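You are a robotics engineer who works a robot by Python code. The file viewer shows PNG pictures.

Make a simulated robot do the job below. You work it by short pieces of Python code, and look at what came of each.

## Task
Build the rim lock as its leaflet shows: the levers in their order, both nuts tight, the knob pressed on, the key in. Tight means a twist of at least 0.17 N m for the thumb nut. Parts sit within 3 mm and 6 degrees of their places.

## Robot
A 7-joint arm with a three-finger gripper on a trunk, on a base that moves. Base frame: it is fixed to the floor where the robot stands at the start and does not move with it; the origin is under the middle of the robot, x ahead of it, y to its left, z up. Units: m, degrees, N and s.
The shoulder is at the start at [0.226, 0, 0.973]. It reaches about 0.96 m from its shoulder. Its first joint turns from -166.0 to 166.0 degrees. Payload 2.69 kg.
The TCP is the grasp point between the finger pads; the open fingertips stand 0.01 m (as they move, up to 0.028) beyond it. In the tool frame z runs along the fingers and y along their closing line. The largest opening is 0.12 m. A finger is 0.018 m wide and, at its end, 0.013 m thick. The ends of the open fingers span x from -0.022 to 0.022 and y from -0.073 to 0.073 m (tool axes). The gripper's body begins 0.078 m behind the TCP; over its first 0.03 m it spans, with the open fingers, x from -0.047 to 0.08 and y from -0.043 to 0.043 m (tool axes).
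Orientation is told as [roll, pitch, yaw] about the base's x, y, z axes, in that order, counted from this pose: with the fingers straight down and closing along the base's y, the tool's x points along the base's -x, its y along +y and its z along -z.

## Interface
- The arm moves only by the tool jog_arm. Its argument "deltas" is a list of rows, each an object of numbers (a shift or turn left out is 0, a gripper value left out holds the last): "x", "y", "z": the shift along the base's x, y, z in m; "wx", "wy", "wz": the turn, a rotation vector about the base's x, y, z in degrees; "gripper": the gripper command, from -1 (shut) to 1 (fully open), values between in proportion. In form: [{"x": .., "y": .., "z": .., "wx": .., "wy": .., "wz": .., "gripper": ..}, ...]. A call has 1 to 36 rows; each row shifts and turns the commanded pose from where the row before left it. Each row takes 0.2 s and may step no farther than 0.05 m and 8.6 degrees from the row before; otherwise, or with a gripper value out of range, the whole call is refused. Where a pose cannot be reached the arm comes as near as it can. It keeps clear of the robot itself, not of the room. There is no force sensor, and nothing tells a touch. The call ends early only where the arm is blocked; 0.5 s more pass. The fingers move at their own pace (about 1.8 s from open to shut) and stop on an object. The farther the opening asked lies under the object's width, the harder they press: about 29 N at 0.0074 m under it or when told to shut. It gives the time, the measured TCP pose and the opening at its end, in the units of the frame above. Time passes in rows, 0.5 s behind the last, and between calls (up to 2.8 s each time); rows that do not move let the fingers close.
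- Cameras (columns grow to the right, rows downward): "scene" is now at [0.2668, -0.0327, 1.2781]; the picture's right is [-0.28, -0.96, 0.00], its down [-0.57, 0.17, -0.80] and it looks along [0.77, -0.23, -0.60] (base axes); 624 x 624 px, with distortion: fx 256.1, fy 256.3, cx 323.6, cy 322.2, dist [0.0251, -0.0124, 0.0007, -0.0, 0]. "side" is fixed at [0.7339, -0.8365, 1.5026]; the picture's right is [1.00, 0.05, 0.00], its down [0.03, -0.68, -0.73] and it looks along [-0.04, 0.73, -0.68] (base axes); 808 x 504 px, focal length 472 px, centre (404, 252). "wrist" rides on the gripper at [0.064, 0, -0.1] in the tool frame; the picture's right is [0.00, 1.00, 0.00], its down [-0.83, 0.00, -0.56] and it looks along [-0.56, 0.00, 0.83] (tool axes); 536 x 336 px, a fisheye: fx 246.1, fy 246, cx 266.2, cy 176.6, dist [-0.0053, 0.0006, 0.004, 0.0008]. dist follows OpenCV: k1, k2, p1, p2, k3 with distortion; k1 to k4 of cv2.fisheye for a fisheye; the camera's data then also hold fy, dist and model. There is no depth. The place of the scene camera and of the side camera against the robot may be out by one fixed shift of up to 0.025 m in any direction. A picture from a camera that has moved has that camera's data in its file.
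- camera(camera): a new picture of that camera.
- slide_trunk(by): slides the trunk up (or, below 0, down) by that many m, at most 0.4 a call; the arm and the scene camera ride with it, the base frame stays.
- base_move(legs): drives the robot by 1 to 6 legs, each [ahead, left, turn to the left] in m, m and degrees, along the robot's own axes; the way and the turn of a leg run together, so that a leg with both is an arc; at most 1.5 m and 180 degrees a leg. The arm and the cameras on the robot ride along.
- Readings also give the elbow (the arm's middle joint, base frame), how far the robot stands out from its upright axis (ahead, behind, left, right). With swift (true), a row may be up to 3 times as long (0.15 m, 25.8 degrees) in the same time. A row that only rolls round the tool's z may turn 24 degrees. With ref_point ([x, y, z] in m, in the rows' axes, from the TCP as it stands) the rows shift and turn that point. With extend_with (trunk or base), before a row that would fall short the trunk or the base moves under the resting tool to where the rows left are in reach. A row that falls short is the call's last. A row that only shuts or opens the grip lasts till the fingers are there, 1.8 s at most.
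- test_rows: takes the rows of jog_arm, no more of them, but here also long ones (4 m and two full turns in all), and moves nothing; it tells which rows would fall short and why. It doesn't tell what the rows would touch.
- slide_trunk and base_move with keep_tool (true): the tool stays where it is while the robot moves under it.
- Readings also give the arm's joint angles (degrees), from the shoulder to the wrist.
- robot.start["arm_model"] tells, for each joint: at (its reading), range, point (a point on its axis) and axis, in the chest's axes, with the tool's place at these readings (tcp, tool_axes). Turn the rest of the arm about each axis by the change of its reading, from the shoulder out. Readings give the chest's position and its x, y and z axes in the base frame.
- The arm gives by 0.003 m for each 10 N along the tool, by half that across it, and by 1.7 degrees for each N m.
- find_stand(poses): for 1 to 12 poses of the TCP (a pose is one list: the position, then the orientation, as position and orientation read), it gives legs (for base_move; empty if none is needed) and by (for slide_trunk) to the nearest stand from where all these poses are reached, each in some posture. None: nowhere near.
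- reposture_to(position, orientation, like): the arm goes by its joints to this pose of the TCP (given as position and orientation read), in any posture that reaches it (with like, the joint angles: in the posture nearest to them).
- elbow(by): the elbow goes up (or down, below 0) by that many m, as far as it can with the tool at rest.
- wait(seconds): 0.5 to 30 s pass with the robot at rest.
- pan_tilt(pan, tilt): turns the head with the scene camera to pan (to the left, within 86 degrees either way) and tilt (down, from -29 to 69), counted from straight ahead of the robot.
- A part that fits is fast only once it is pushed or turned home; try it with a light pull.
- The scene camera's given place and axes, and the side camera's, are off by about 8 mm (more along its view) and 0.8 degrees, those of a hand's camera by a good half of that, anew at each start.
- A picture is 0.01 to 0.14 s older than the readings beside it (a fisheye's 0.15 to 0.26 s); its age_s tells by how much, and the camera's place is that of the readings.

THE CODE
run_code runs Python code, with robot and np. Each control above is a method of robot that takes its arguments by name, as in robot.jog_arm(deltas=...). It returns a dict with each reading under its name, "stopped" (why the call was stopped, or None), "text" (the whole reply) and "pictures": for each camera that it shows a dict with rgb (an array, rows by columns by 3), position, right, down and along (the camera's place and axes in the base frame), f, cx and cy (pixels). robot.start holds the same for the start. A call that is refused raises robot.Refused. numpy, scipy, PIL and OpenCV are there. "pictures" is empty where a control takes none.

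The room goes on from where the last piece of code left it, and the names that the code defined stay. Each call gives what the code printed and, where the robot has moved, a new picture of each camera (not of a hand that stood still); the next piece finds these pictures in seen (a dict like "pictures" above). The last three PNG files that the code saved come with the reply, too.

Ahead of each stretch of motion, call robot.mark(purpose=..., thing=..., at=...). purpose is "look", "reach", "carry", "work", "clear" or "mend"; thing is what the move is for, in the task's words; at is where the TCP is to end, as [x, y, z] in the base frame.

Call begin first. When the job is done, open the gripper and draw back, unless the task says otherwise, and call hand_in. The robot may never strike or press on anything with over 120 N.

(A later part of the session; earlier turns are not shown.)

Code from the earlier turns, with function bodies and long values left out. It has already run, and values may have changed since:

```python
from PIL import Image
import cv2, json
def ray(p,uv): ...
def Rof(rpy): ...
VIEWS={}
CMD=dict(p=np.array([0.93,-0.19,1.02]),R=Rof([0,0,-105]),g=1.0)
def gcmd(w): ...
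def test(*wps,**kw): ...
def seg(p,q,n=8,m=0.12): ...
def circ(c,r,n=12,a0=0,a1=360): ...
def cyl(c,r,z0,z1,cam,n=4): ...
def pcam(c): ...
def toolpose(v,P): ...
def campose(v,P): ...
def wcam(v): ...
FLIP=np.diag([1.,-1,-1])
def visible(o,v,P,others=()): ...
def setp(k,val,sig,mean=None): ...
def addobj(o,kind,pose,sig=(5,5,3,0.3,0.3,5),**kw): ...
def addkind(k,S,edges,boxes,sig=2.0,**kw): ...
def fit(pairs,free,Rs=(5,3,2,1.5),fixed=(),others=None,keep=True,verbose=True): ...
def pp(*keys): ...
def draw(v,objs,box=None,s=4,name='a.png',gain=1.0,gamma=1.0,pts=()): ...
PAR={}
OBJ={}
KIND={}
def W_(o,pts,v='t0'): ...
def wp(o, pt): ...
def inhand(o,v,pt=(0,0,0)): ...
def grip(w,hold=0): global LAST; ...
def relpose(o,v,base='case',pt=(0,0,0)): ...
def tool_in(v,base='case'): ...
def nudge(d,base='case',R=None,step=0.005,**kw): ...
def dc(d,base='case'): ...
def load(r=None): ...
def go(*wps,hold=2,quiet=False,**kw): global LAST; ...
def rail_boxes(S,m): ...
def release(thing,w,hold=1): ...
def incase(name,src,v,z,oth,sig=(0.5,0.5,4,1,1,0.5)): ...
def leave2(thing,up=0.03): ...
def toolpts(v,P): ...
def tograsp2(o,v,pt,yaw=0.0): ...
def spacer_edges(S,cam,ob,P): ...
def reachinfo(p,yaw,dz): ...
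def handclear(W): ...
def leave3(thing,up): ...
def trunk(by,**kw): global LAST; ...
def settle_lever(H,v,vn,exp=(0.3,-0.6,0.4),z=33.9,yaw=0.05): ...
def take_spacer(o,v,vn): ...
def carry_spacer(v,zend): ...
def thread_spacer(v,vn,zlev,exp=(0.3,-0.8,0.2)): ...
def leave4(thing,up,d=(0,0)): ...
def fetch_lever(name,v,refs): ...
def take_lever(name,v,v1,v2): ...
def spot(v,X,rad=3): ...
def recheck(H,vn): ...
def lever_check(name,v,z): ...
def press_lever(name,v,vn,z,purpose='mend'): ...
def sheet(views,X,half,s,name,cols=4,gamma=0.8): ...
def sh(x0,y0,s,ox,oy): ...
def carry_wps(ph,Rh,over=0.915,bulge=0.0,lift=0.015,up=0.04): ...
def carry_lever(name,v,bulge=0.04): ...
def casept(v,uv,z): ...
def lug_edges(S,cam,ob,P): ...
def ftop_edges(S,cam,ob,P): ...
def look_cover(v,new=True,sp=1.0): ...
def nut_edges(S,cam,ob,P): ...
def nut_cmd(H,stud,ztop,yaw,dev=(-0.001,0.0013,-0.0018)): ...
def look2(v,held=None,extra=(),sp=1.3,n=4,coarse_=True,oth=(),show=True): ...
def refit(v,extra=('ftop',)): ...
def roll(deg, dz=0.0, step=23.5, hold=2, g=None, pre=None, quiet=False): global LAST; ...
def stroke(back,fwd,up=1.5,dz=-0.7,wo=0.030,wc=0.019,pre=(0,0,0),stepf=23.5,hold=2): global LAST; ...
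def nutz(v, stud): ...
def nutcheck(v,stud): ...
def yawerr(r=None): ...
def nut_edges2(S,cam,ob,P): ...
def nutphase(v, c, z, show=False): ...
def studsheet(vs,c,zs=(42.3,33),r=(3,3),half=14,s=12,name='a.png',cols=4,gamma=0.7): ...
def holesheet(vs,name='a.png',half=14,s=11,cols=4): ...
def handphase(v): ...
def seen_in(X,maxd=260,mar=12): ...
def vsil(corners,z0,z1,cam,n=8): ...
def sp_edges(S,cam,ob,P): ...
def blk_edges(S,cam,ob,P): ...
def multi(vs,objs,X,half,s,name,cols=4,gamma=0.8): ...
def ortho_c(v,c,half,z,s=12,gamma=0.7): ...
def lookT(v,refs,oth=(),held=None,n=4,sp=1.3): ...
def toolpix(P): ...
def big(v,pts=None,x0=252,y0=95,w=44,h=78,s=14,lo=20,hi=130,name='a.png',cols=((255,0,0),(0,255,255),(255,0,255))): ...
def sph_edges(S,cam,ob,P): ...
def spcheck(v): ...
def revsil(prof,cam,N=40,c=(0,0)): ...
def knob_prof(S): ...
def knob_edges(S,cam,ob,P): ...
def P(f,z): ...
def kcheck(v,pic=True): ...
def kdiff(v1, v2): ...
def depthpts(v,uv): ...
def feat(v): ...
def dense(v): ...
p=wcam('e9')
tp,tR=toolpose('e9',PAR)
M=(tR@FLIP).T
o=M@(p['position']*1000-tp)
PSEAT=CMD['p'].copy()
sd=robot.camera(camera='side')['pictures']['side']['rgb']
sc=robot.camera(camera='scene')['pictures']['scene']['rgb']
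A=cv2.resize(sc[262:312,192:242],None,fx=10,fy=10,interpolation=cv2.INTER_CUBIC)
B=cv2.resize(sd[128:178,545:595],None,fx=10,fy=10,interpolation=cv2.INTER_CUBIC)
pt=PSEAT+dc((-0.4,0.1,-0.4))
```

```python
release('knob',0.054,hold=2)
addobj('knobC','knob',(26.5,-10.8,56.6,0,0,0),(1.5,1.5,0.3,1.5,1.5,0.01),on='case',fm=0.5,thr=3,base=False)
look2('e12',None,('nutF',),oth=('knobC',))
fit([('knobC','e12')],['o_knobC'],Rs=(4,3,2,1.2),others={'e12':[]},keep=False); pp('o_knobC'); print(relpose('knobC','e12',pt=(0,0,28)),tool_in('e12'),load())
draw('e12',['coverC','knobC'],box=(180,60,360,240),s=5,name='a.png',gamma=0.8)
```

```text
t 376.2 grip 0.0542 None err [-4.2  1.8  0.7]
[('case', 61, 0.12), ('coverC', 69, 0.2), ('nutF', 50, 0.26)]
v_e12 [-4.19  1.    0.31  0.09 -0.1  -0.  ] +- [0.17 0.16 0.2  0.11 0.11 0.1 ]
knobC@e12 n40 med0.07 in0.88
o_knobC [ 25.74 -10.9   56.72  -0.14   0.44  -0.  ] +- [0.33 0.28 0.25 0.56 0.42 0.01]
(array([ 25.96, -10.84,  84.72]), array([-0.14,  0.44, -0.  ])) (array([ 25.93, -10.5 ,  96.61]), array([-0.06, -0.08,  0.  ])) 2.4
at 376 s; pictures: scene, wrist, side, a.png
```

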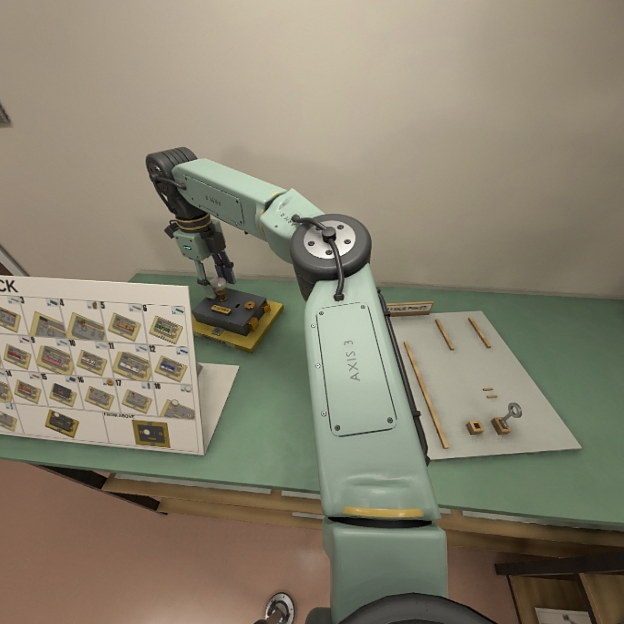

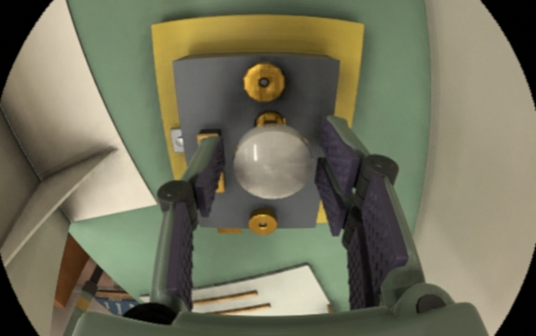

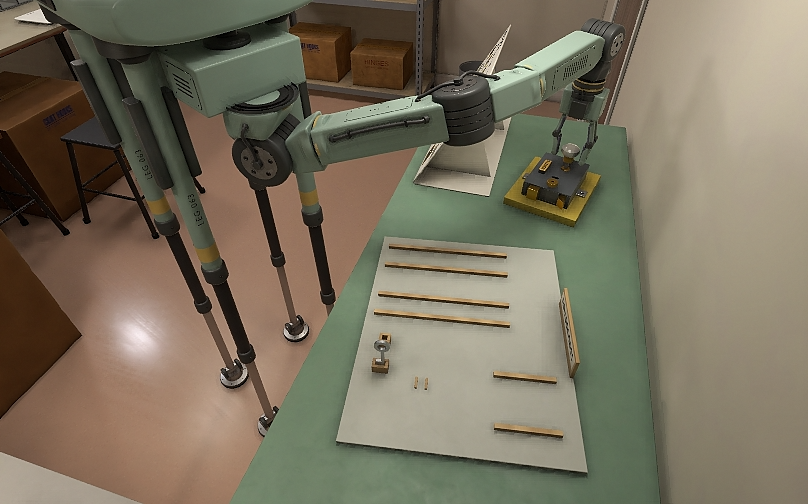

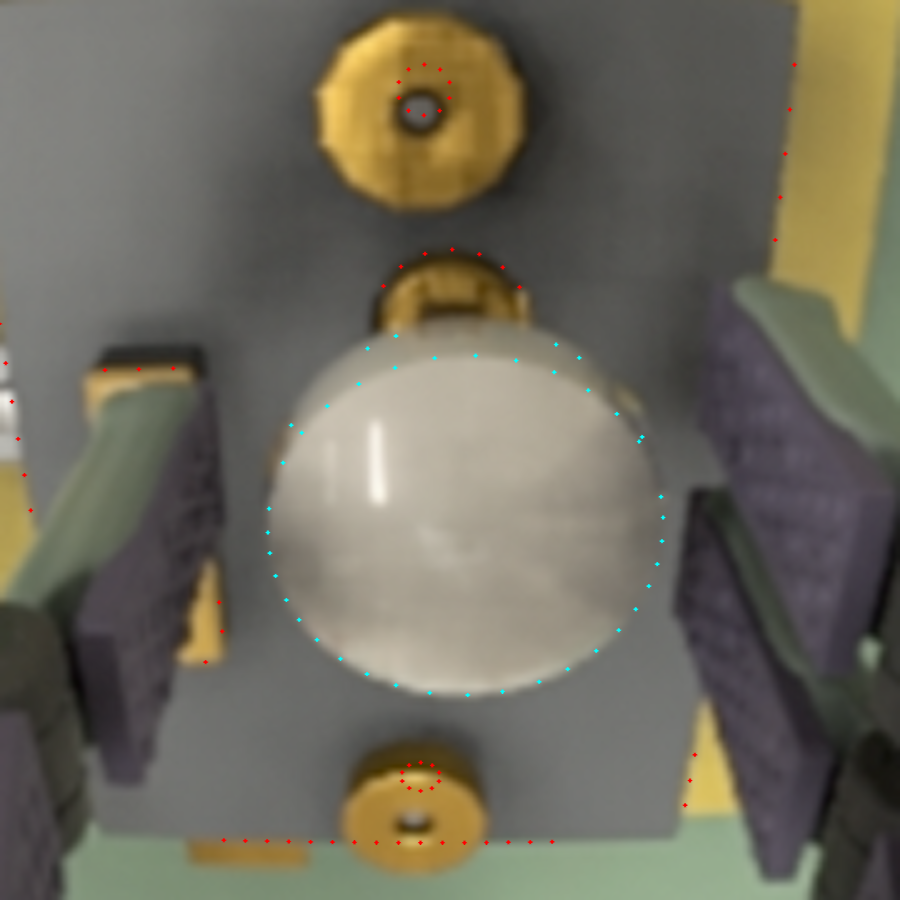

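```python
def ringx(x,r,ang):
    a=np.radians(ang); return np.c_[np.full(len(a),x),r*np.cos(a),r*np.sin(a)],np.c_[np.zeros(len(a)),-np.sin(a),np.cos(a)]
def key_edges(S,cam,ob,P):
    R,r,t=S['R'],S['r'],S['t']; sx=1 if cam[0]>0 else -1; a=np.degrees(np.arctan2(cam[2],cam[1])); dd=max(np.hypot(cam[1],cam[2]),R+1); b=np.degrees(np.arccos(R/dd)); E=[]
    E.append(ringx(sx*(t-.2),R-.1,np.linspace(a+b+6,a+360-b-6,20)))   # silhouette on the face toward the camera
    E.append(ringx(-sx*(t-.2),R-.1,np.linspace(a-b+6,a+b-6,14)))     # silhouette on the far face
    if ob.get('inner',True): E.append(ringx(sx*t,r,np.linspace(a-75,a+75,8)))
    E+=cyl((0,0),S['rs'],-R-3,-ob.get('Lsh',36),cam,8)
    if ob.get('bit',True):
        E+=[seg((sx*S['tb'],3,-S['zb']),(sx*S['tb'],S['yb'],-S['zb']),4,0.15),seg((-S['tb'],S['yb'],-S['zb']),(S['tb'],S['yb'],-S['zb']),2,0.3),seg((-sx*S['tb'],3,-S['zb']),(-sx*S['tb'],S['yb'],-S['zb']),4,0.15)]
    return E
addkind('key',dict(R=(13,1.5),r=(6.5,1.5),t=(3,1),rs=(2.5,.6),tb=(2,.7),yb=(12,2),zb=(41,4)),key_edges,lambda S,m:[(-S['t']-m,S['t']+m,-11-m,11+m,-11-m,11+m)] if m>0 else [])
addobj('key','key',(697,-392.5,870.7,0,0,85.6),(2,2,2,1.5,1.5,3),fm=0.5,thr=3)
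addkind('kblock',dict(A=(7.5,2),B=(12.5,2),h=(17.7,1)),blk_edges,lambda S,m:[])
addobj('kblock','kblock',(692.5,-392.3,824.6,0,0,85.6),(3,2,1,0.05,0.05,1),fm=0.5)
VY=['l0','l2','s0','s1','g0','q0','u0','n0','n1','m0','m1','d0']
multi(VY,['key','kblock'],(697,-392.5,852),70,3,'a.png',cols=3)
```

```text
at 376 s; pictures: a.png
```

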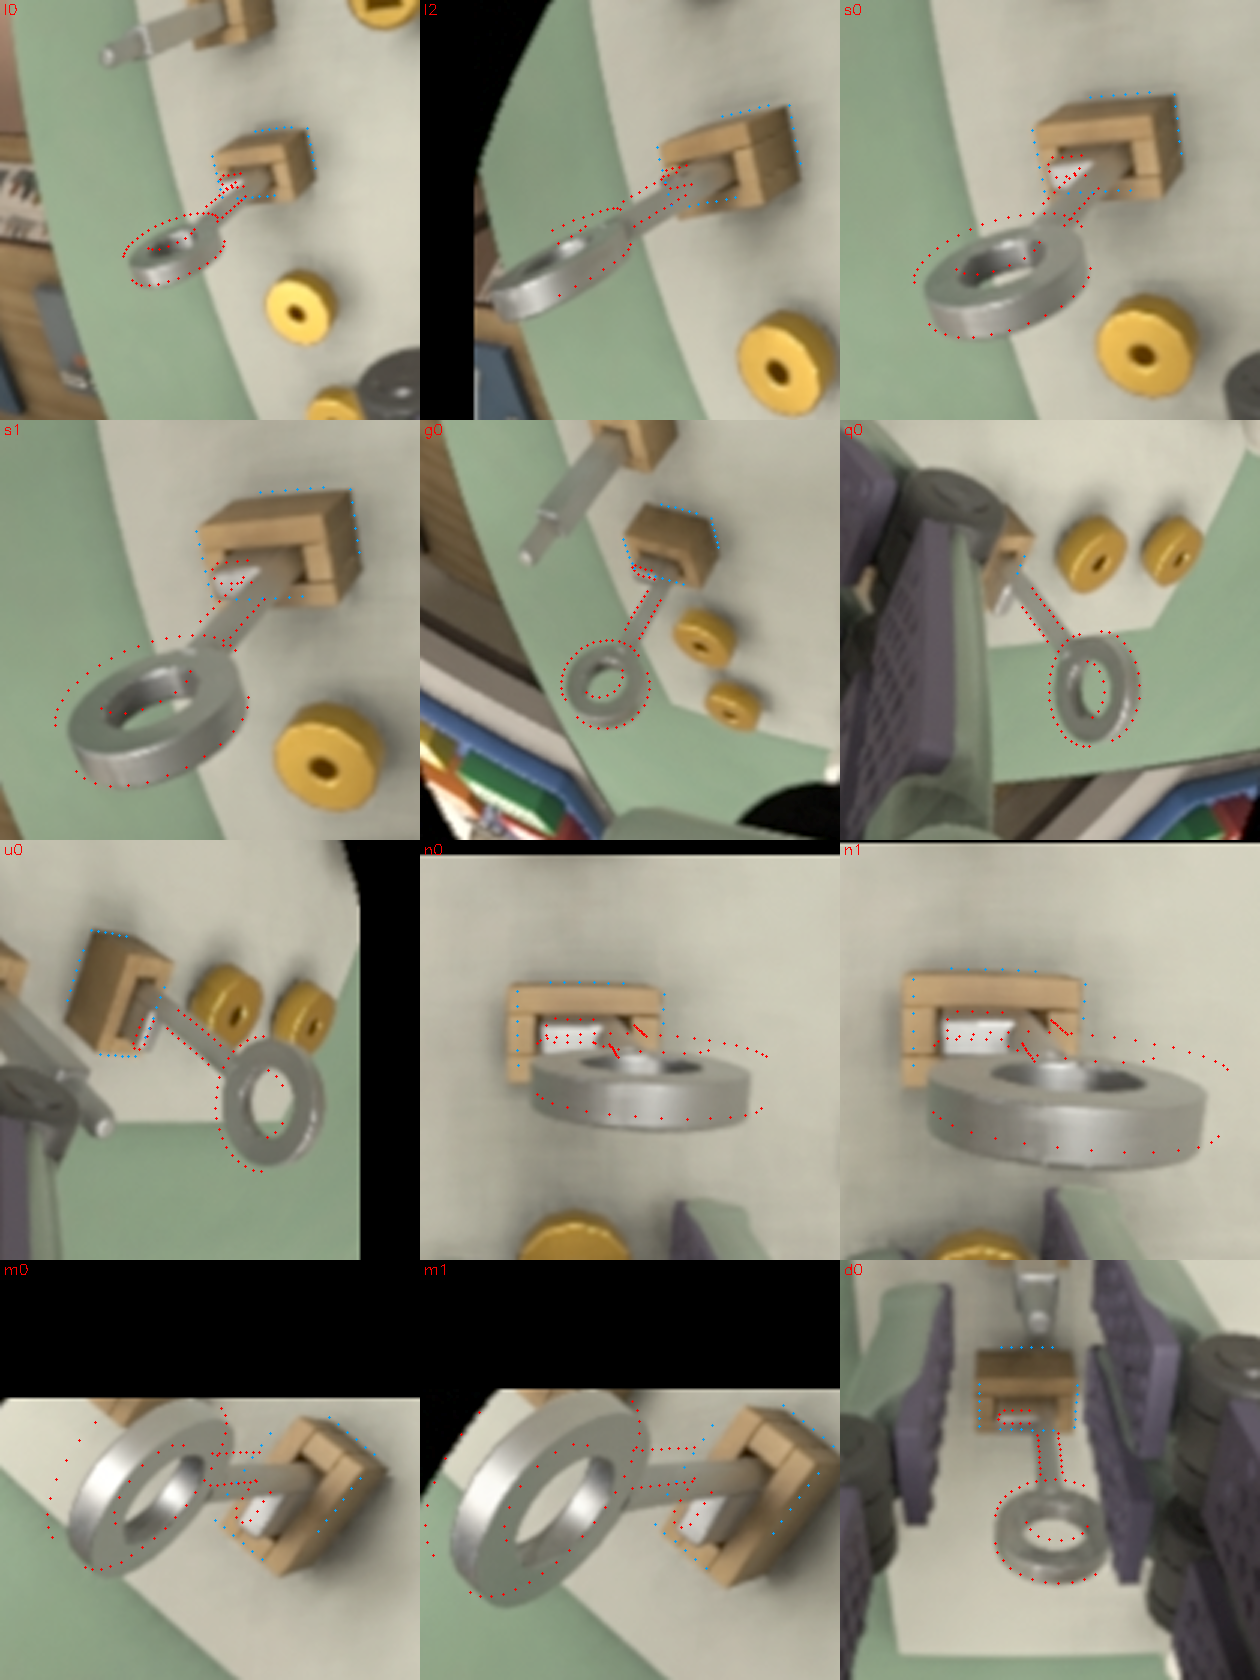

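```python
PAR['o_key'][:3]=[696.8,-393.6,870.7]; PAR['o_kblock'][:3]=[692.0,-393.2,824.6]; nm=KIND['key']['names']
for n_,val in dict(R=12,r=6.5,t=2.7,rs=2.3).items(): PAR['s_key'][nm.index(n_)]=val
VY2=['l0','l2','s0','s1','g0','q0','u0','n0','n1','d0','d1','f1']
oth={v:['key'] for v in VY2+['m0','m1']}
fit([('kblock',v) for v in VY2],['o_kblock','s_kblock'],Rs=(4,3,2,1.5),others=oth,keep=False,verbose=False); pp('o_kblock'); pp('s_kblock')
fit([('key',v) for v in VY2],['o_key','s_key'],Rs=(4,3,2,1.5,1.2),others={v:[] for v in VY2},keep=False); pp('o_key'); pp('s_key')
fit([(o,v) for v in ('m0','m1') for o in ('key','kblock','nut2','knob')],['v_m0','v_m1'],Rs=(4,3,2,1.5,1.2),others=oth,keep=False,verbose=False)
multi(['l2','s0','s1','q0','u0','n0','n1','m0','d0'],['key','kblock'],(697,-392.5,852),70,3,'a.png',cols=3)
```

```text
o_kblock [ 691.78 -394.22  822.64   -0.01    0.     85.68] +- [0.06 0.06 0.15 0.05 0.05 0.32]
s_kblock {'A': 8.63, 'B': 13.19, 'h': 15.58}
key@l0 n65 med0.16 in0.88 | key@l2 n42 med0.13 in0.95 | key@s0 n64 med0.23 in0.83 | key@s1 n66 med0.23 in0.80 | key@g0 n68 med0.13 in0.96 | key@q0 n55 med0.16 in0.95 | key@u0 n48 med0.51 in0.48 | key@n0 n61 med0.52 in0.48 | key@n1 n61 med0.41 in0.59 | key@d0 n55 med0.13 in0.96 | key@d1 n56 med0.12 in0.95 | key@f1 n31 med0.21 in0.81
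o_key [ 696.31 -394.46  869.96    0.05   -0.12   85.4 ] +- [0.03 0.03 0.05 0.11 0.08 0.16]
s_key {'R': 12.38, 'r': 7.23, 't': 2.65, 'rs': 2.81, 'tb': 2.21, 'yb': 11.78, 'zb': 40.74}
at 376 s; pictures: a.png
```

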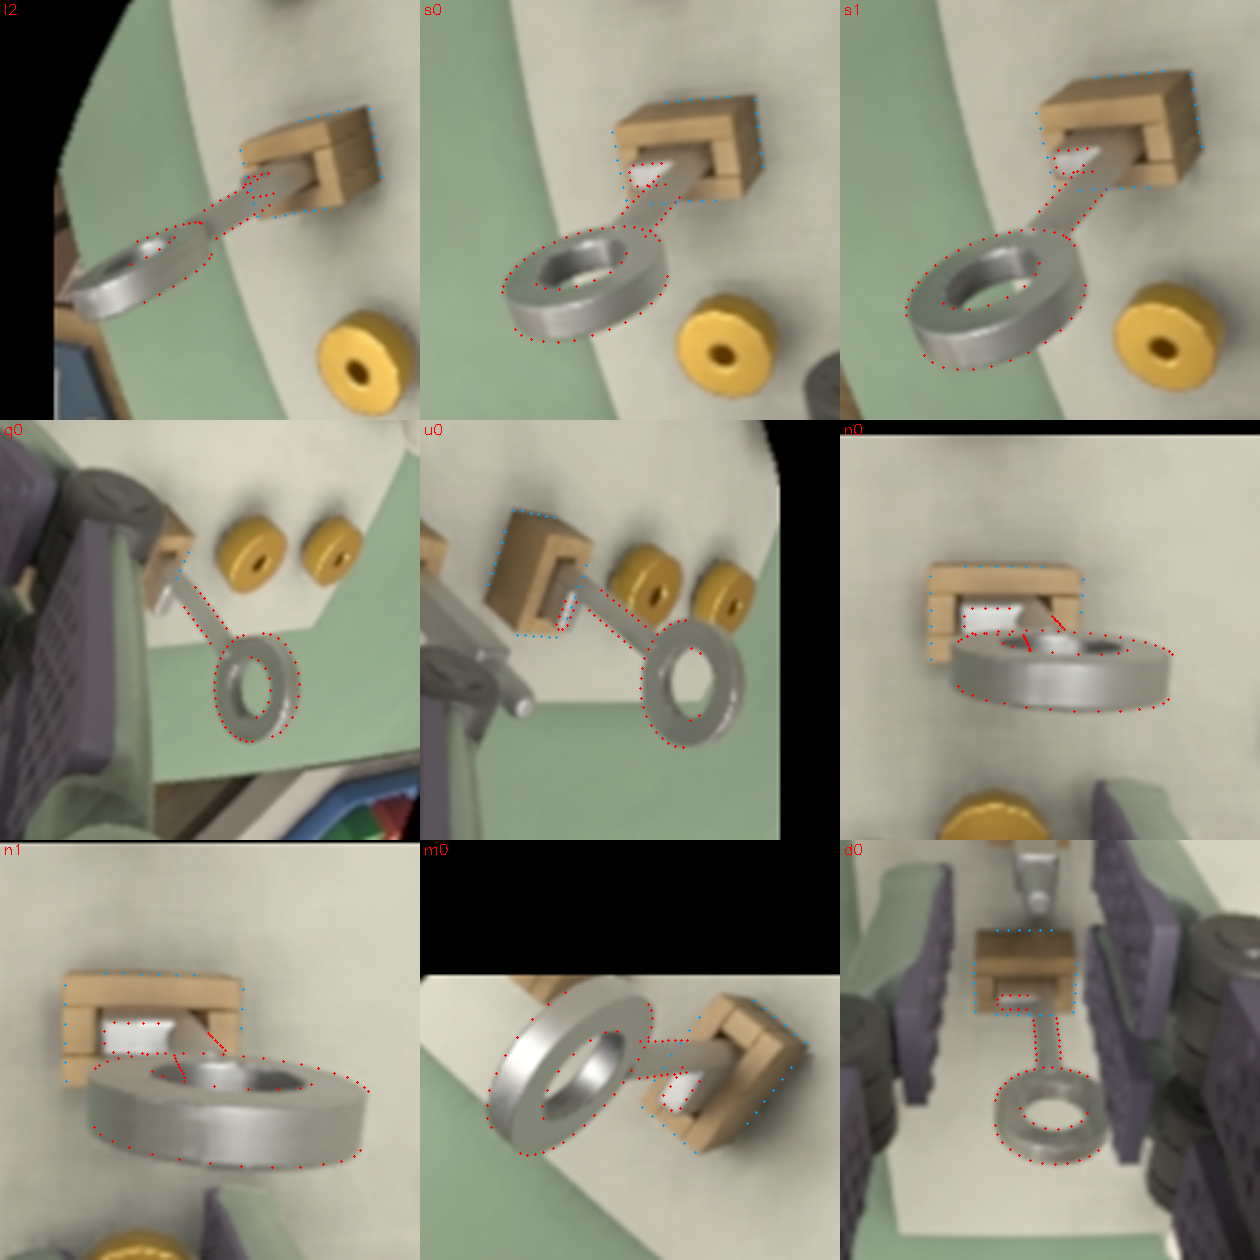

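```python
print(dict(zip(KIND['guts']['names'],PAR['s_guts'].round(2))))
def planeview(v,x,yr=(-45,45),zr=(-35,60),s=8):
    tp,tR=toolpose(v,PAR); cp,cR=campose(v,PAR); Y,Z=np.meshgrid(np.arange(yr[1],yr[0],-1/s),np.arange(zr[1],zr[0],-1/s))
    P=np.stack([np.full(Y.size,x),Y.ravel(),Z.ravel()],1); uv=pcam((P@(tR@FLIP).T+tp-cp)@cR).astype(np.float32).reshape(*Y.shape,2)
    im=cv2.remap(VIEWS[v]['rgb'].astype(np.float32),uv[...,0],uv[...,1],cv2.INTER_CUBIC); im=(255*(np.clip(im,0,255)/255.)**0.7).astype(np.uint8).copy()
    for y in range(-40,41,10):
        for z in range(-30,60,10): cv2.circle(im,(int((yr[1]-y)*s),int((zr[1]-z)*s)),3 if y==0 or z==0 else 2,(255,0,0),-1)
    return im
Image.fromarray(np.hstack([planeview('d2',9),planeview('d2',22)])).save('a.png')
```

```text
{'py': np.float64(-38.12), 'pg': np.float64(5.06), 'pt': np.float64(2.71), 'pa': np.float64(-21.84), 'ph': np.float64(8.06), 'ry': np.float64(-38.03), 'rg': np.float64(6.77), 'rt': np.float64(2.58), 'rh': np.float64(6.53), 'fa': np.float64(27.06), 'fy': np.float64(-9.9), 'fh': np.float64(9.57), 'fr': np.float64(11.17), 'ft': np.float64(1.98), 'fg': np.float64(5.62), 'wa': np.float64(-22.26), 'wl': np.float64(3.8), 'wy0': np.float64(-9.61), 'wy1': np.float64(6.89), 'wt': np.float64(2.86), 'wh': np.float64(9.39), 'va': np.float64(35.08), 'vy': np.float64(27.11), 'vr': np.float64(2.88), 'vh': np.float64(29.1), 'vt': np.float64(1.3), 's1': np.float64(60.03), 's2': np.float64(-58.14), 'sy': np.float64(-6.02), 'sR': np.float64(4.75), 'sr': np.float64(3.14), 'sh': np.float64(42.24), 'st': np.float64(2.09)}
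at 376 s; pictures: a.png
```

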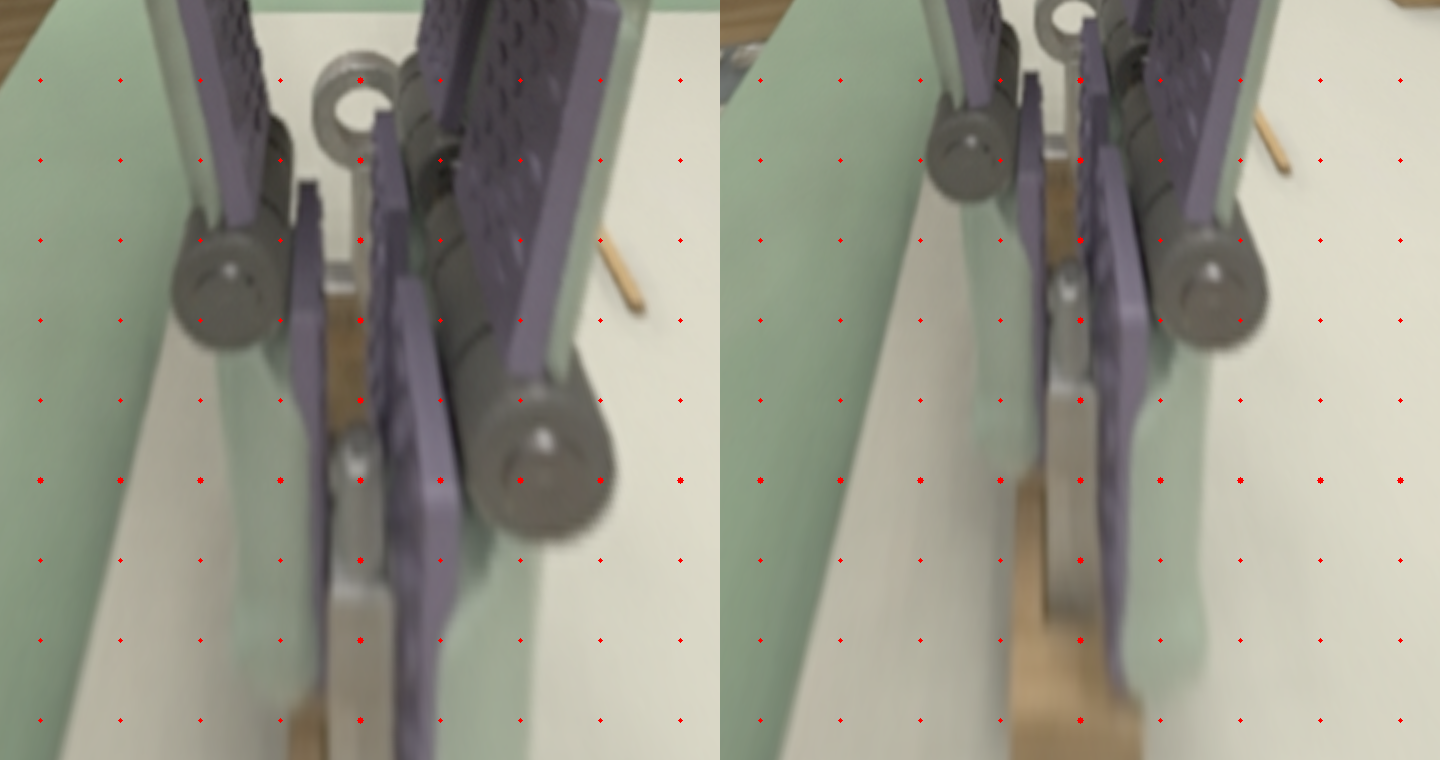

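```python
def kh_edges(S,cam,ob,P):
    r,d=S['r'],S['d']
    return [circ((0,0,0),r,12,150,390),circ((0,2*d,0),r,12,-30,210),circ((0,d,0),S['r2'],3,-22,22),circ((0,d,0),S['r2'],3,158,202)]
addkind('khole',dict(r=(3.5,.4),d=(4.85,.5),r2=(3.5,.4)),kh_edges,lambda S,m:[])
addobj('khole','khole',(-21.5,-6.8,33,0,0,0),(1,1,0.1,0.01,0.01,1),on='case',fm=0.5)
VH=['m12','m13','n13','n2','n3','n4']
fit([('khole',v) for v in VH],['o_khole','s_khole'],Rs=(2,1.5,1.2),others={v:[] for v in VH},keep=False); pp('o_khole'); pp('s_khole')
multi(VH,['khole'],W_('case',[(-21.5,-2,33)])[0],22,9,'a.png',cols=3,gamma=0.6)
YK=175.5; RK=Rof([0,0,YK]); pK=wp('key',(0,0,0))+[0,0,0.0195]
ph=pK-np.array([-0.0022,0.0015,0.0008])+[0,0,0.016]
p0=CMD['p'].copy(); p1=p0+[0,0,0.040]; d=ph-p1; L=np.linalg.norm(d[:2])
def P(f,z): q=p1+d*f; q[2]=z; return q
W=[(P(0.04/L,0.967),-123,gcmd(0.022),0.04),(P(0.55,0.958),-156,None,0.047),(P(1-0.045/L,0.945),-181,None,0.047),(P(1-0.007/L,0.93),YK,None,0.038),(P(1,0.92),None,None,0.02),(ph,None,None,0.015)]
Wall=[(p0+[0,0,0.012],None,None,0.012),(p1,None,None,0.02)]+W
test(*Wall); print(handclear(Wall),ph)
```

```text
khole@m12 n30 med0.37 in0.73 | khole@m13 n30 med0.17 in0.93 | khole@n13 n30 med0.14 in1.00 | khole@n2 n30 med0.09 in1.00 | khole@n3 n30 med0.11 in1.00 | khole@n4 n30 med0.09 in1.00
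o_khole [-21.52  -6.51  32.98   0.     0.    -0.2 ] +- [0.04 0.05 0.07 0.01 0.01 0.36]
s_khole {'r': 3.89, 'd': 4.49, 'r2': 3.87}
every row is in reach
(array([0.199, 0.176]), 23) [ 0.6985 -0.396   0.9047]
at 376 s; pictures: scene, wrist, side, a.png
```

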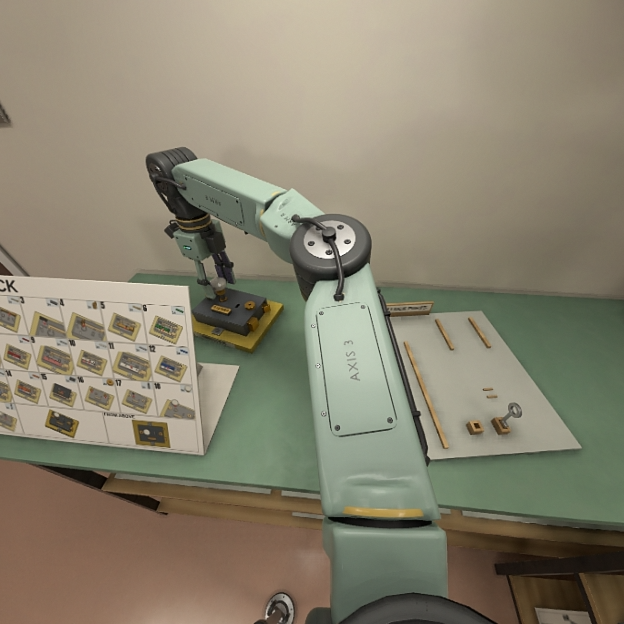

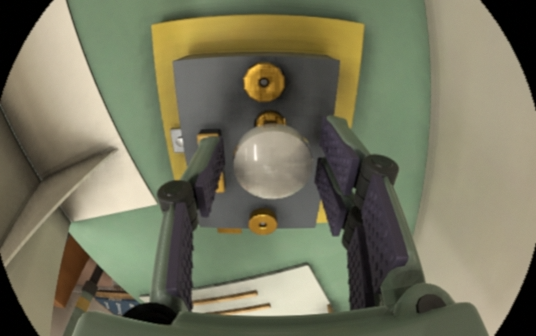

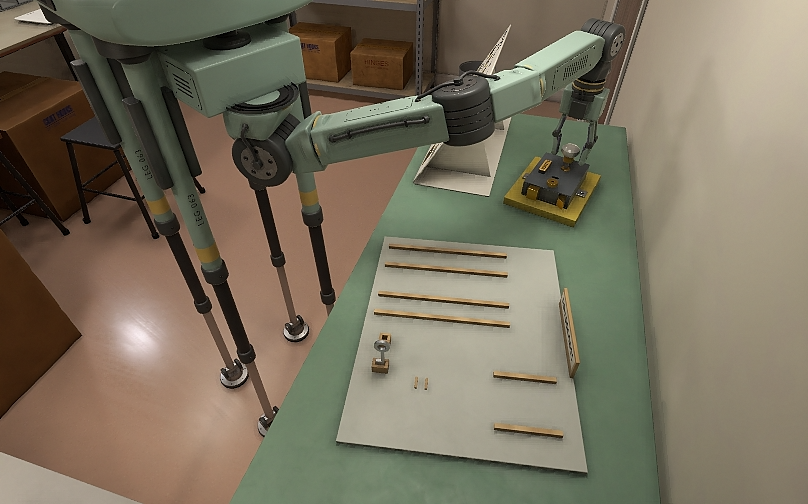

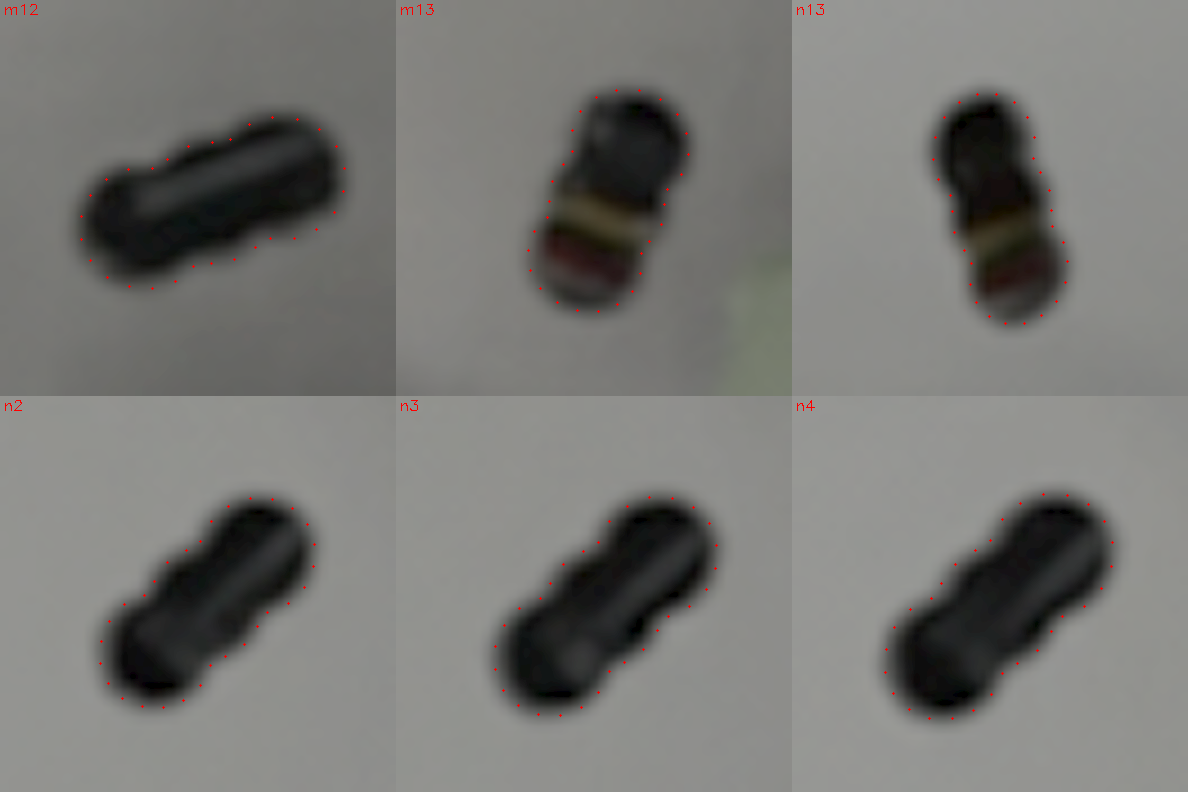

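```python
robot.mark(purpose='clear',thing='knob',at=[float(v) for v in p1])
go(*Wall[:2],ease=False,hold=0,quiet=True)
robot.mark(purpose='reach',thing='key',at=[float(v) for v in pK])
go(*W)
lookT('y0',('key','kblock','sblock','cradle')); print(inhand('key','y0'))
draw('y0',['key','kblock','sblock'],box=(170,50,370,220),s=5,name='a.png')
```

```text
t 381.8 rows 22 stop None err [-3.4  2.2 -0.3] [0.1 0.2 0.3] w 0.0226 q [76.6, 100.6, -77.3, 121.2, -74.1, 95.2, 10.1] chest 1.0237 [0.0, 0.0] leaf 0.374
key@y0 n61 med0.26 in0.82 | kblock@y0 n19 med0.13 in0.95 | sblock@y0 n24 med0.12 in1.00 | cradle@y0 n24 med0.20 in0.88
v_y0 [-2.79  2.99 -0.1   0.22 -0.09  0.06] +- [0.38 0.12 0.36 0.11 0.22 0.11]
(array([  0.66,  -1.58, -34.59]), array([ 0.12,  0.11, 89.84]))
at 382 s; pictures: scene, wrist, side, a.png
```

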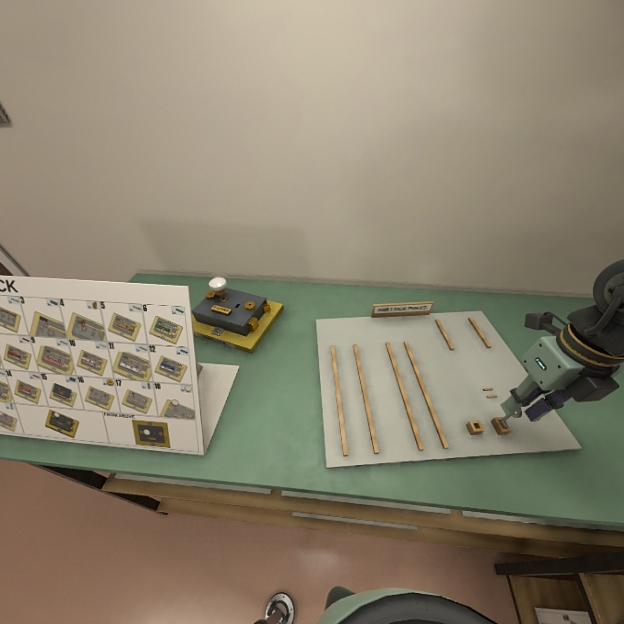

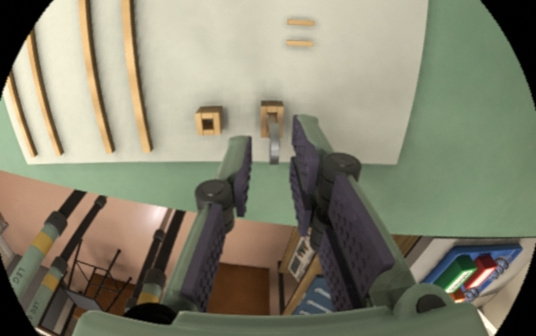

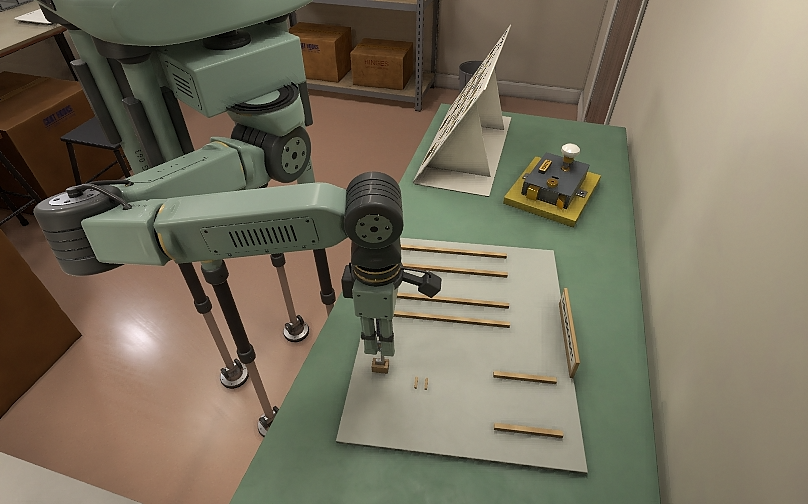

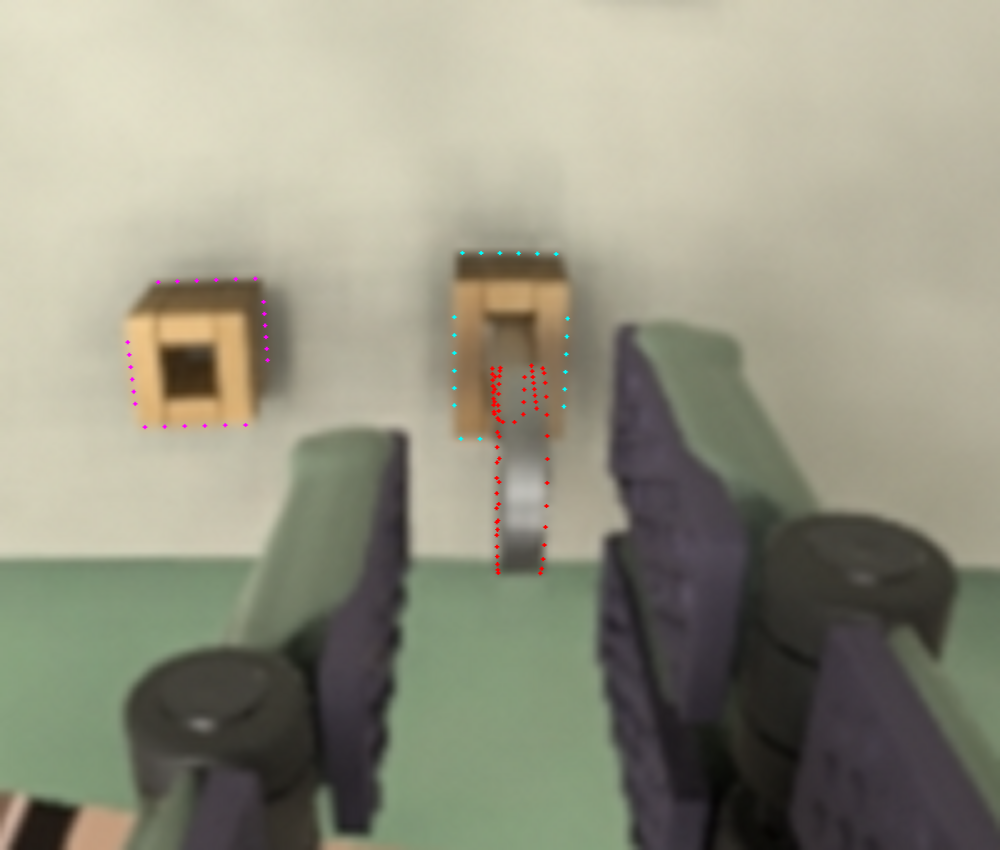

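```python
t_,_=inhand('key','y0'); dd=t_-np.array([0,-0.25,-19.0])
p=CMD['p']+CMD['R']@FLIP@dd/1000
go((p,None,gcmd(0.017),0.009))
lookT('y1',('key','kblock','sblock','cradle')); print(inhand('key','y1'),load())
draw('y1',['key','kblock','sblock'],box=(220,85,320,195),s=9,name='a.png')
```

```text
t 382.7 rows 4 stop None err [-5.2  4.3 -1. ] [0.1 0.2 0.3] w 0.0172 q [76.7, 99.6, -79.1, 121.8, -76.0, 94.1, 10.1] chest 1.0237 [0.0, 0.0] leaf 0.374
key@y1 n59 med0.24 in0.75 | kblock@y1 n19 med0.12 in0.95 | sblock@y1 n24 med0.07 in1.00 | cradle@y1 n23 med0.18 in0.83
v_y1 [-3.52  2.77 -0.37  0.29 -0.07  0.01] +- [0.33 0.08 0.35 0.1  0.22 0.11]
(array([  0.74,   0.07, -18.74]), array([ 0.09,  0.17, 89.88])) 2.4
at 383 s; pictures: scene, wrist, side, a.png
```

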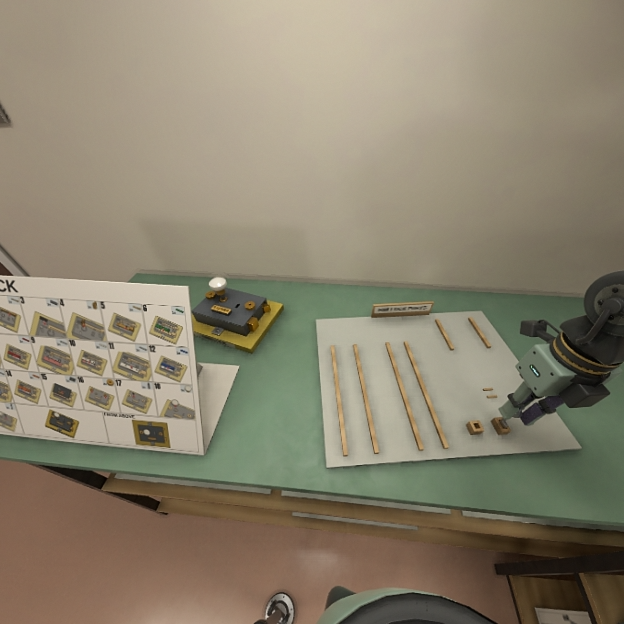

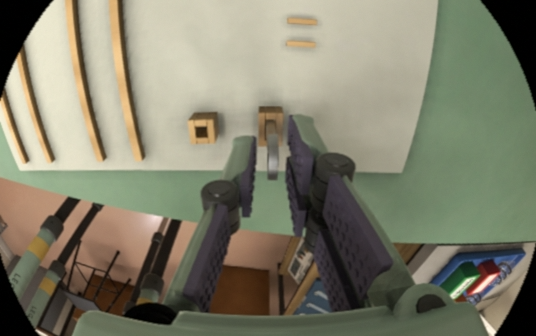

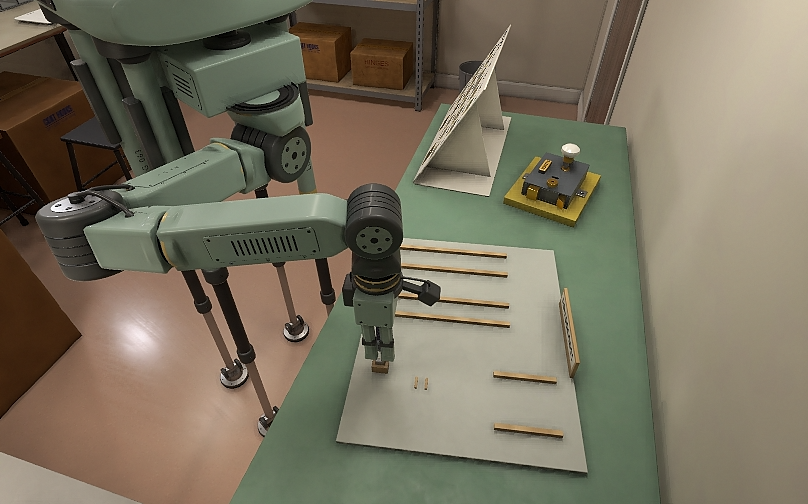

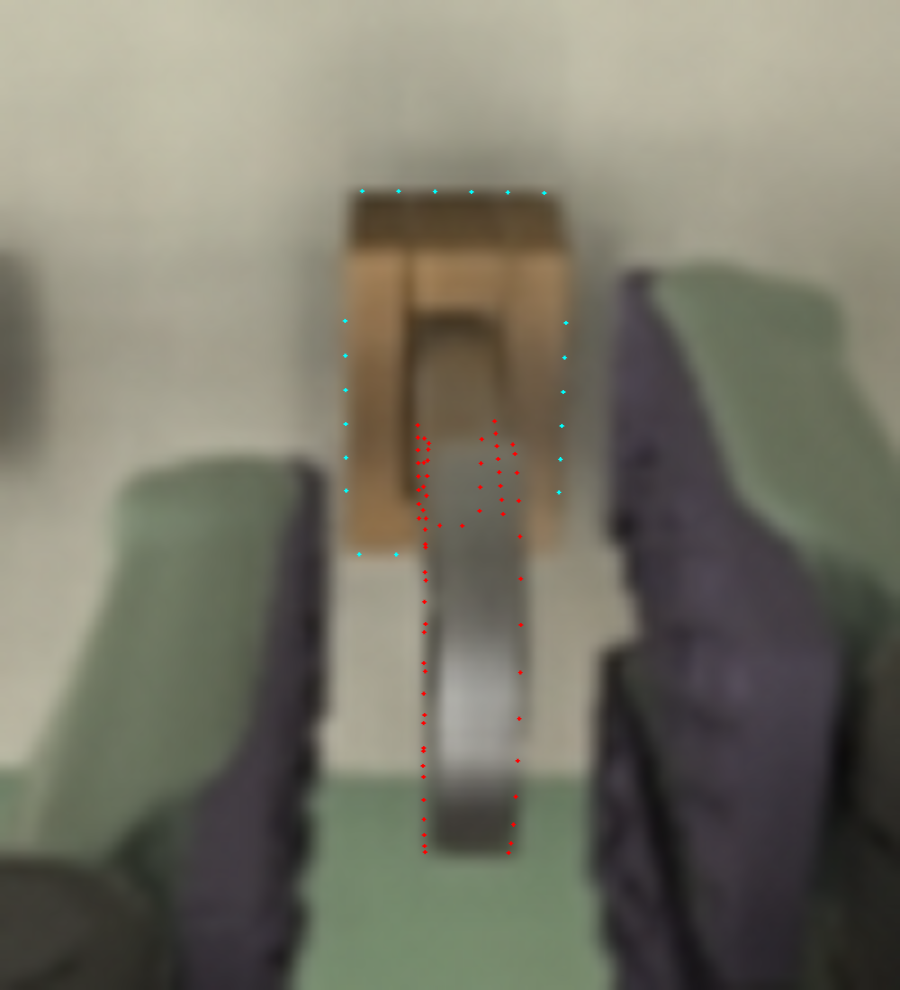

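```python
grip(0.0,hold=1)
lookT('y2',('kblock','sblock','cradle','rail')); print(inhand('key','y2'),load())
def kf_edges(S,cam,ob,P):
    R,t,rs,L=S['R'],S['t'],S['rs'],S['L']; a=np.arctan2(cam[2],cam[1]); b=np.arccos(R/np.hypot(cam[1],cam[2])); E=[]
    for s in (1,-1): E.append(seg((-t,R*np.cos(a+s*b),R*np.sin(a+s*b)),(t,R*np.cos(a+s*b),R*np.sin(a+s*b)),3,0.3))
    E+=cyl((0,0),rs,-ob.get('z0',42),-ob.get('z1',61),cam,8)
    if ob.get('tip',True): E.append(circ((0,0,-L),rs-0.2,3,-115,-65))
    return E
addkind('keyF',dict(R=(12.3,.1),t=(2.55,.1),rs=(2.7,.15),L=(63,.4)),kf_edges,lambda S,m:[(-2.7-m,2.7+m,-3-m,12+m,-63,12+m)] if m>0 else [])
t_,e_=inhand('key','y2'); addobj('keyH','keyF',(*t_,0,0,89.9),(0.5,0.5,0.4,1,1,0.5),held=True,fm=0.0,thr=2,tip=False,z1=52)
big('y2',[visible('keyH','y2',PAR,[])[0]],x0=252,y0=103,w=44,h=82,s=13,lo=20,hi=200)
```

```text
t 383.9 grip 0.0051 None err [-5.2  4.3 -1. ]
kblock@y2 n11 med0.15 in1.00 | sblock@y2 n24 med0.15 in1.00 | cradle@y2 n24 med0.27 in0.79 | rail@y2 n121 med0.12 in1.00
v_y2 [-3.54  3.07  0.32  0.2  -0.3   0.17] +- [0.22 0.12 0.27 0.07 0.12 0.09]
(array([  0.7 ,  -0.2 , -19.43]), array([ 0.32,  0.1 , 89.73])) 2.4
at 384 s; pictures: scene, wrist, side, a.png
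```

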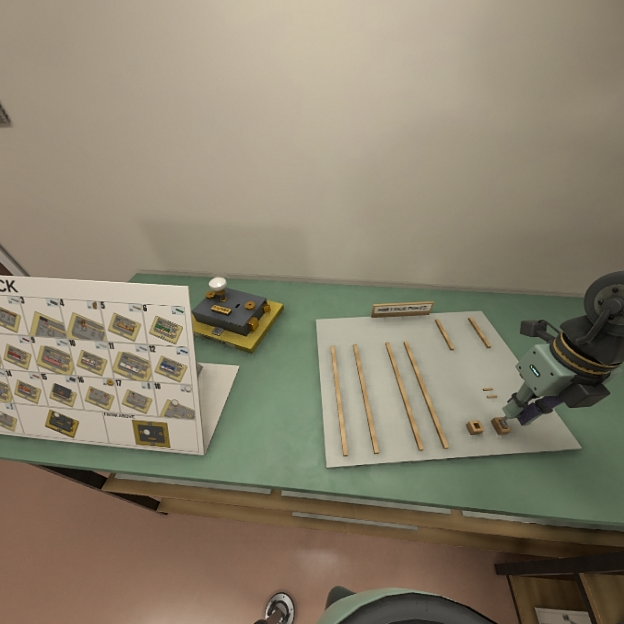

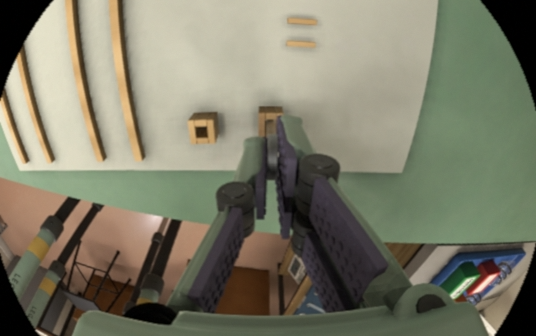

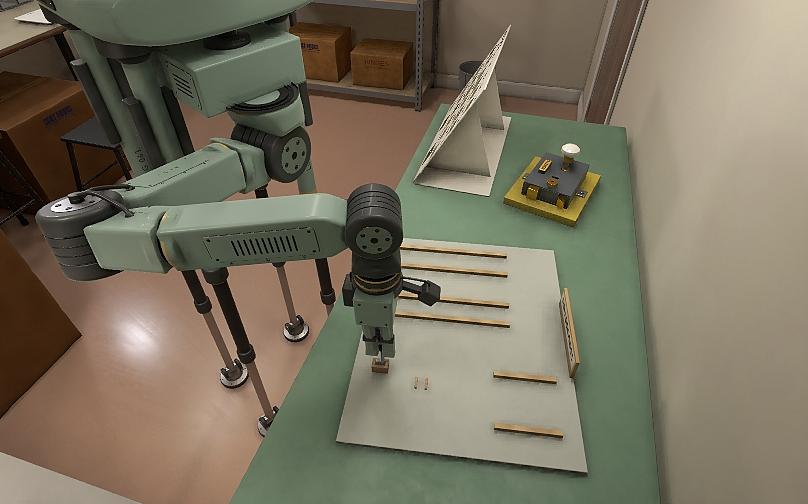

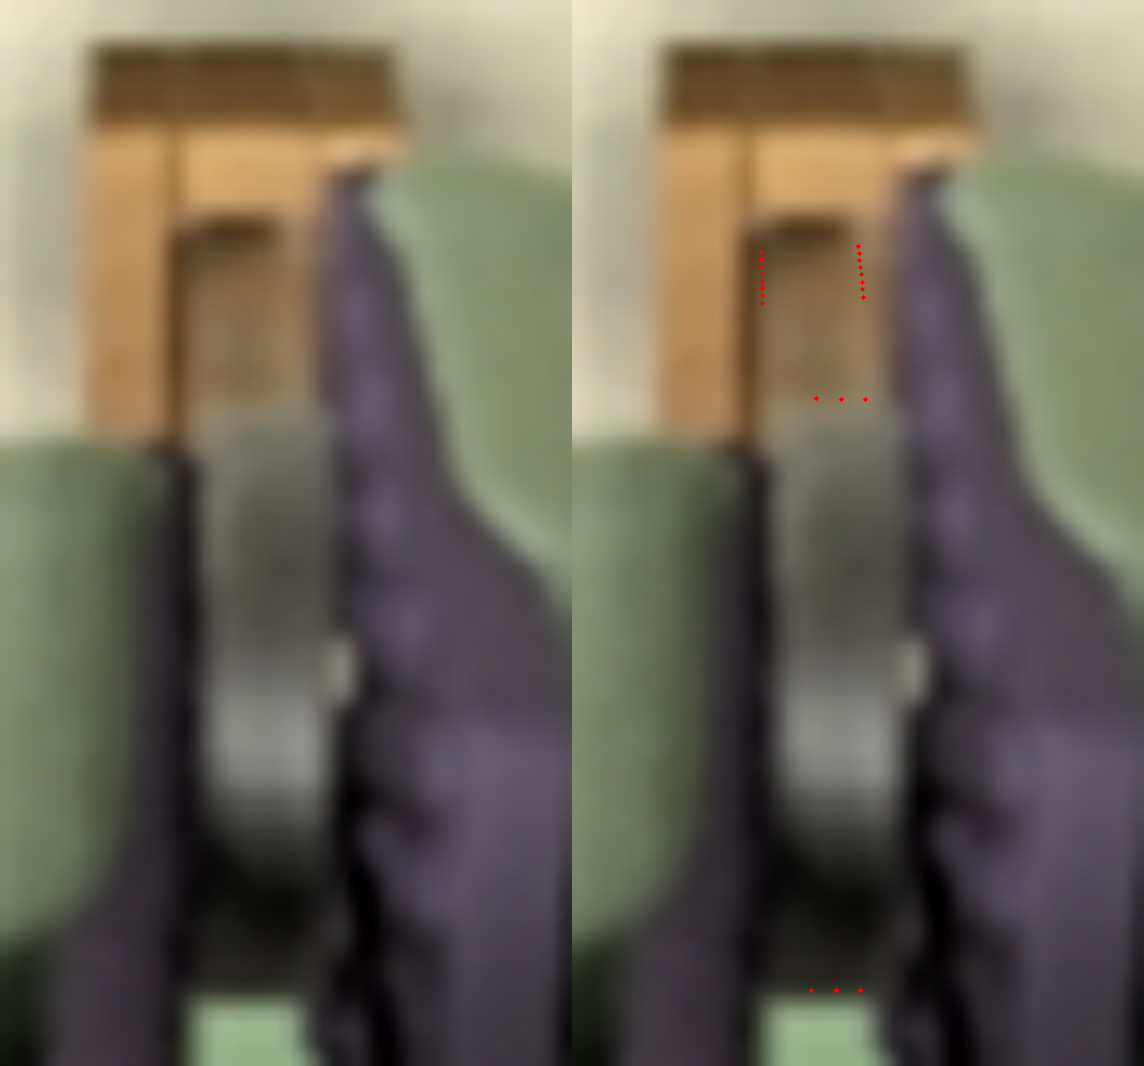

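```python
setp('o_keyH',[0.55,0.0,-19.1,0,0,89.9],[0.4,0.4,0.35,1,0.5,0.5]); OBJ['keyH'].update(tip=True,z1=61)
KH=np.array([-21.6,-6.4]); Rh=Rof([0,0,150.8])
tip=PAR['o_keyH'][:3]+[0,0,-63]
ph=wp('case',(*KH,33+6))-Rh@FLIP@tip/1000-np.array([-0.003,0.001,0.0003])
p0=CMD['p'].copy(); d=ph-p0; L=np.linalg.norm(d[:2]); print(ph)
def P(f,z): q=p0+d*f; q[2]=z; return q
W=[(p0+[0,0,0.006],None,None,0.006),(p0+[0,0,0.028],None,None,0.011),(P(0.03/L,0.942),174,None,0.04),(P(0.5,0.966),162,None,0.047),(P(1-0.04/L,0.967),152,None,0.047),(P(1-0.007/L,0.963),Rh,None,0.035),(P(1,0.955),None,None,0.015),(ph,None,None,0.012)]
test(*W); print(handclear(W))
robot.mark(purpose='carry',thing='key',at=[float(v) for v in ph-[0,0,0.039]])
go(*W)
look2('y3',None,('nutF',),oth=('keyH','knobC'))
print(tool_in('y3'),relpose('keyH','y3',pt=(0,0,-63)),load())
big('y3',[visible('keyH','y3',PAR,[])[0],visible('khole','y3',PAR,[])[0]],x0=252,y0=95,w=44,h=50,s=14,lo=10,hi=160)
```

```text
[1.0647 0.1031 0.9439]
every row is in reach
(array([0.259, 0.177]), 19)
t 388.2 rows 21 stop None err [-2.8  2.4  0.4] [0.  0.2 0.1] w 0.0051 q [-22.2, 109.1, -93.0, 67.0, -71.1, 95.0, 77.9] chest 1.0227 [0.0, 0.0] leaf 0.167
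[('case', 82, 0.14), ('coverC', 67, 0.29), ('nutF', 9, 0.34)]
v_y3 [-2.82  1.58  0.6   0.07  0.09 -0.07] +- [0.36 0.37 0.22 0.14 0.16 0.09]
(array([-20.93,  -5.69, 121.39]), array([ -0.03,   0.1 , -90.17])) (array([-20.98,  -6.1 ,  39.29]), array([ 0.1 ,  0.03, -0.26])) 2.4
at 388 s; pictures: scene, wrist, side, a.png
```

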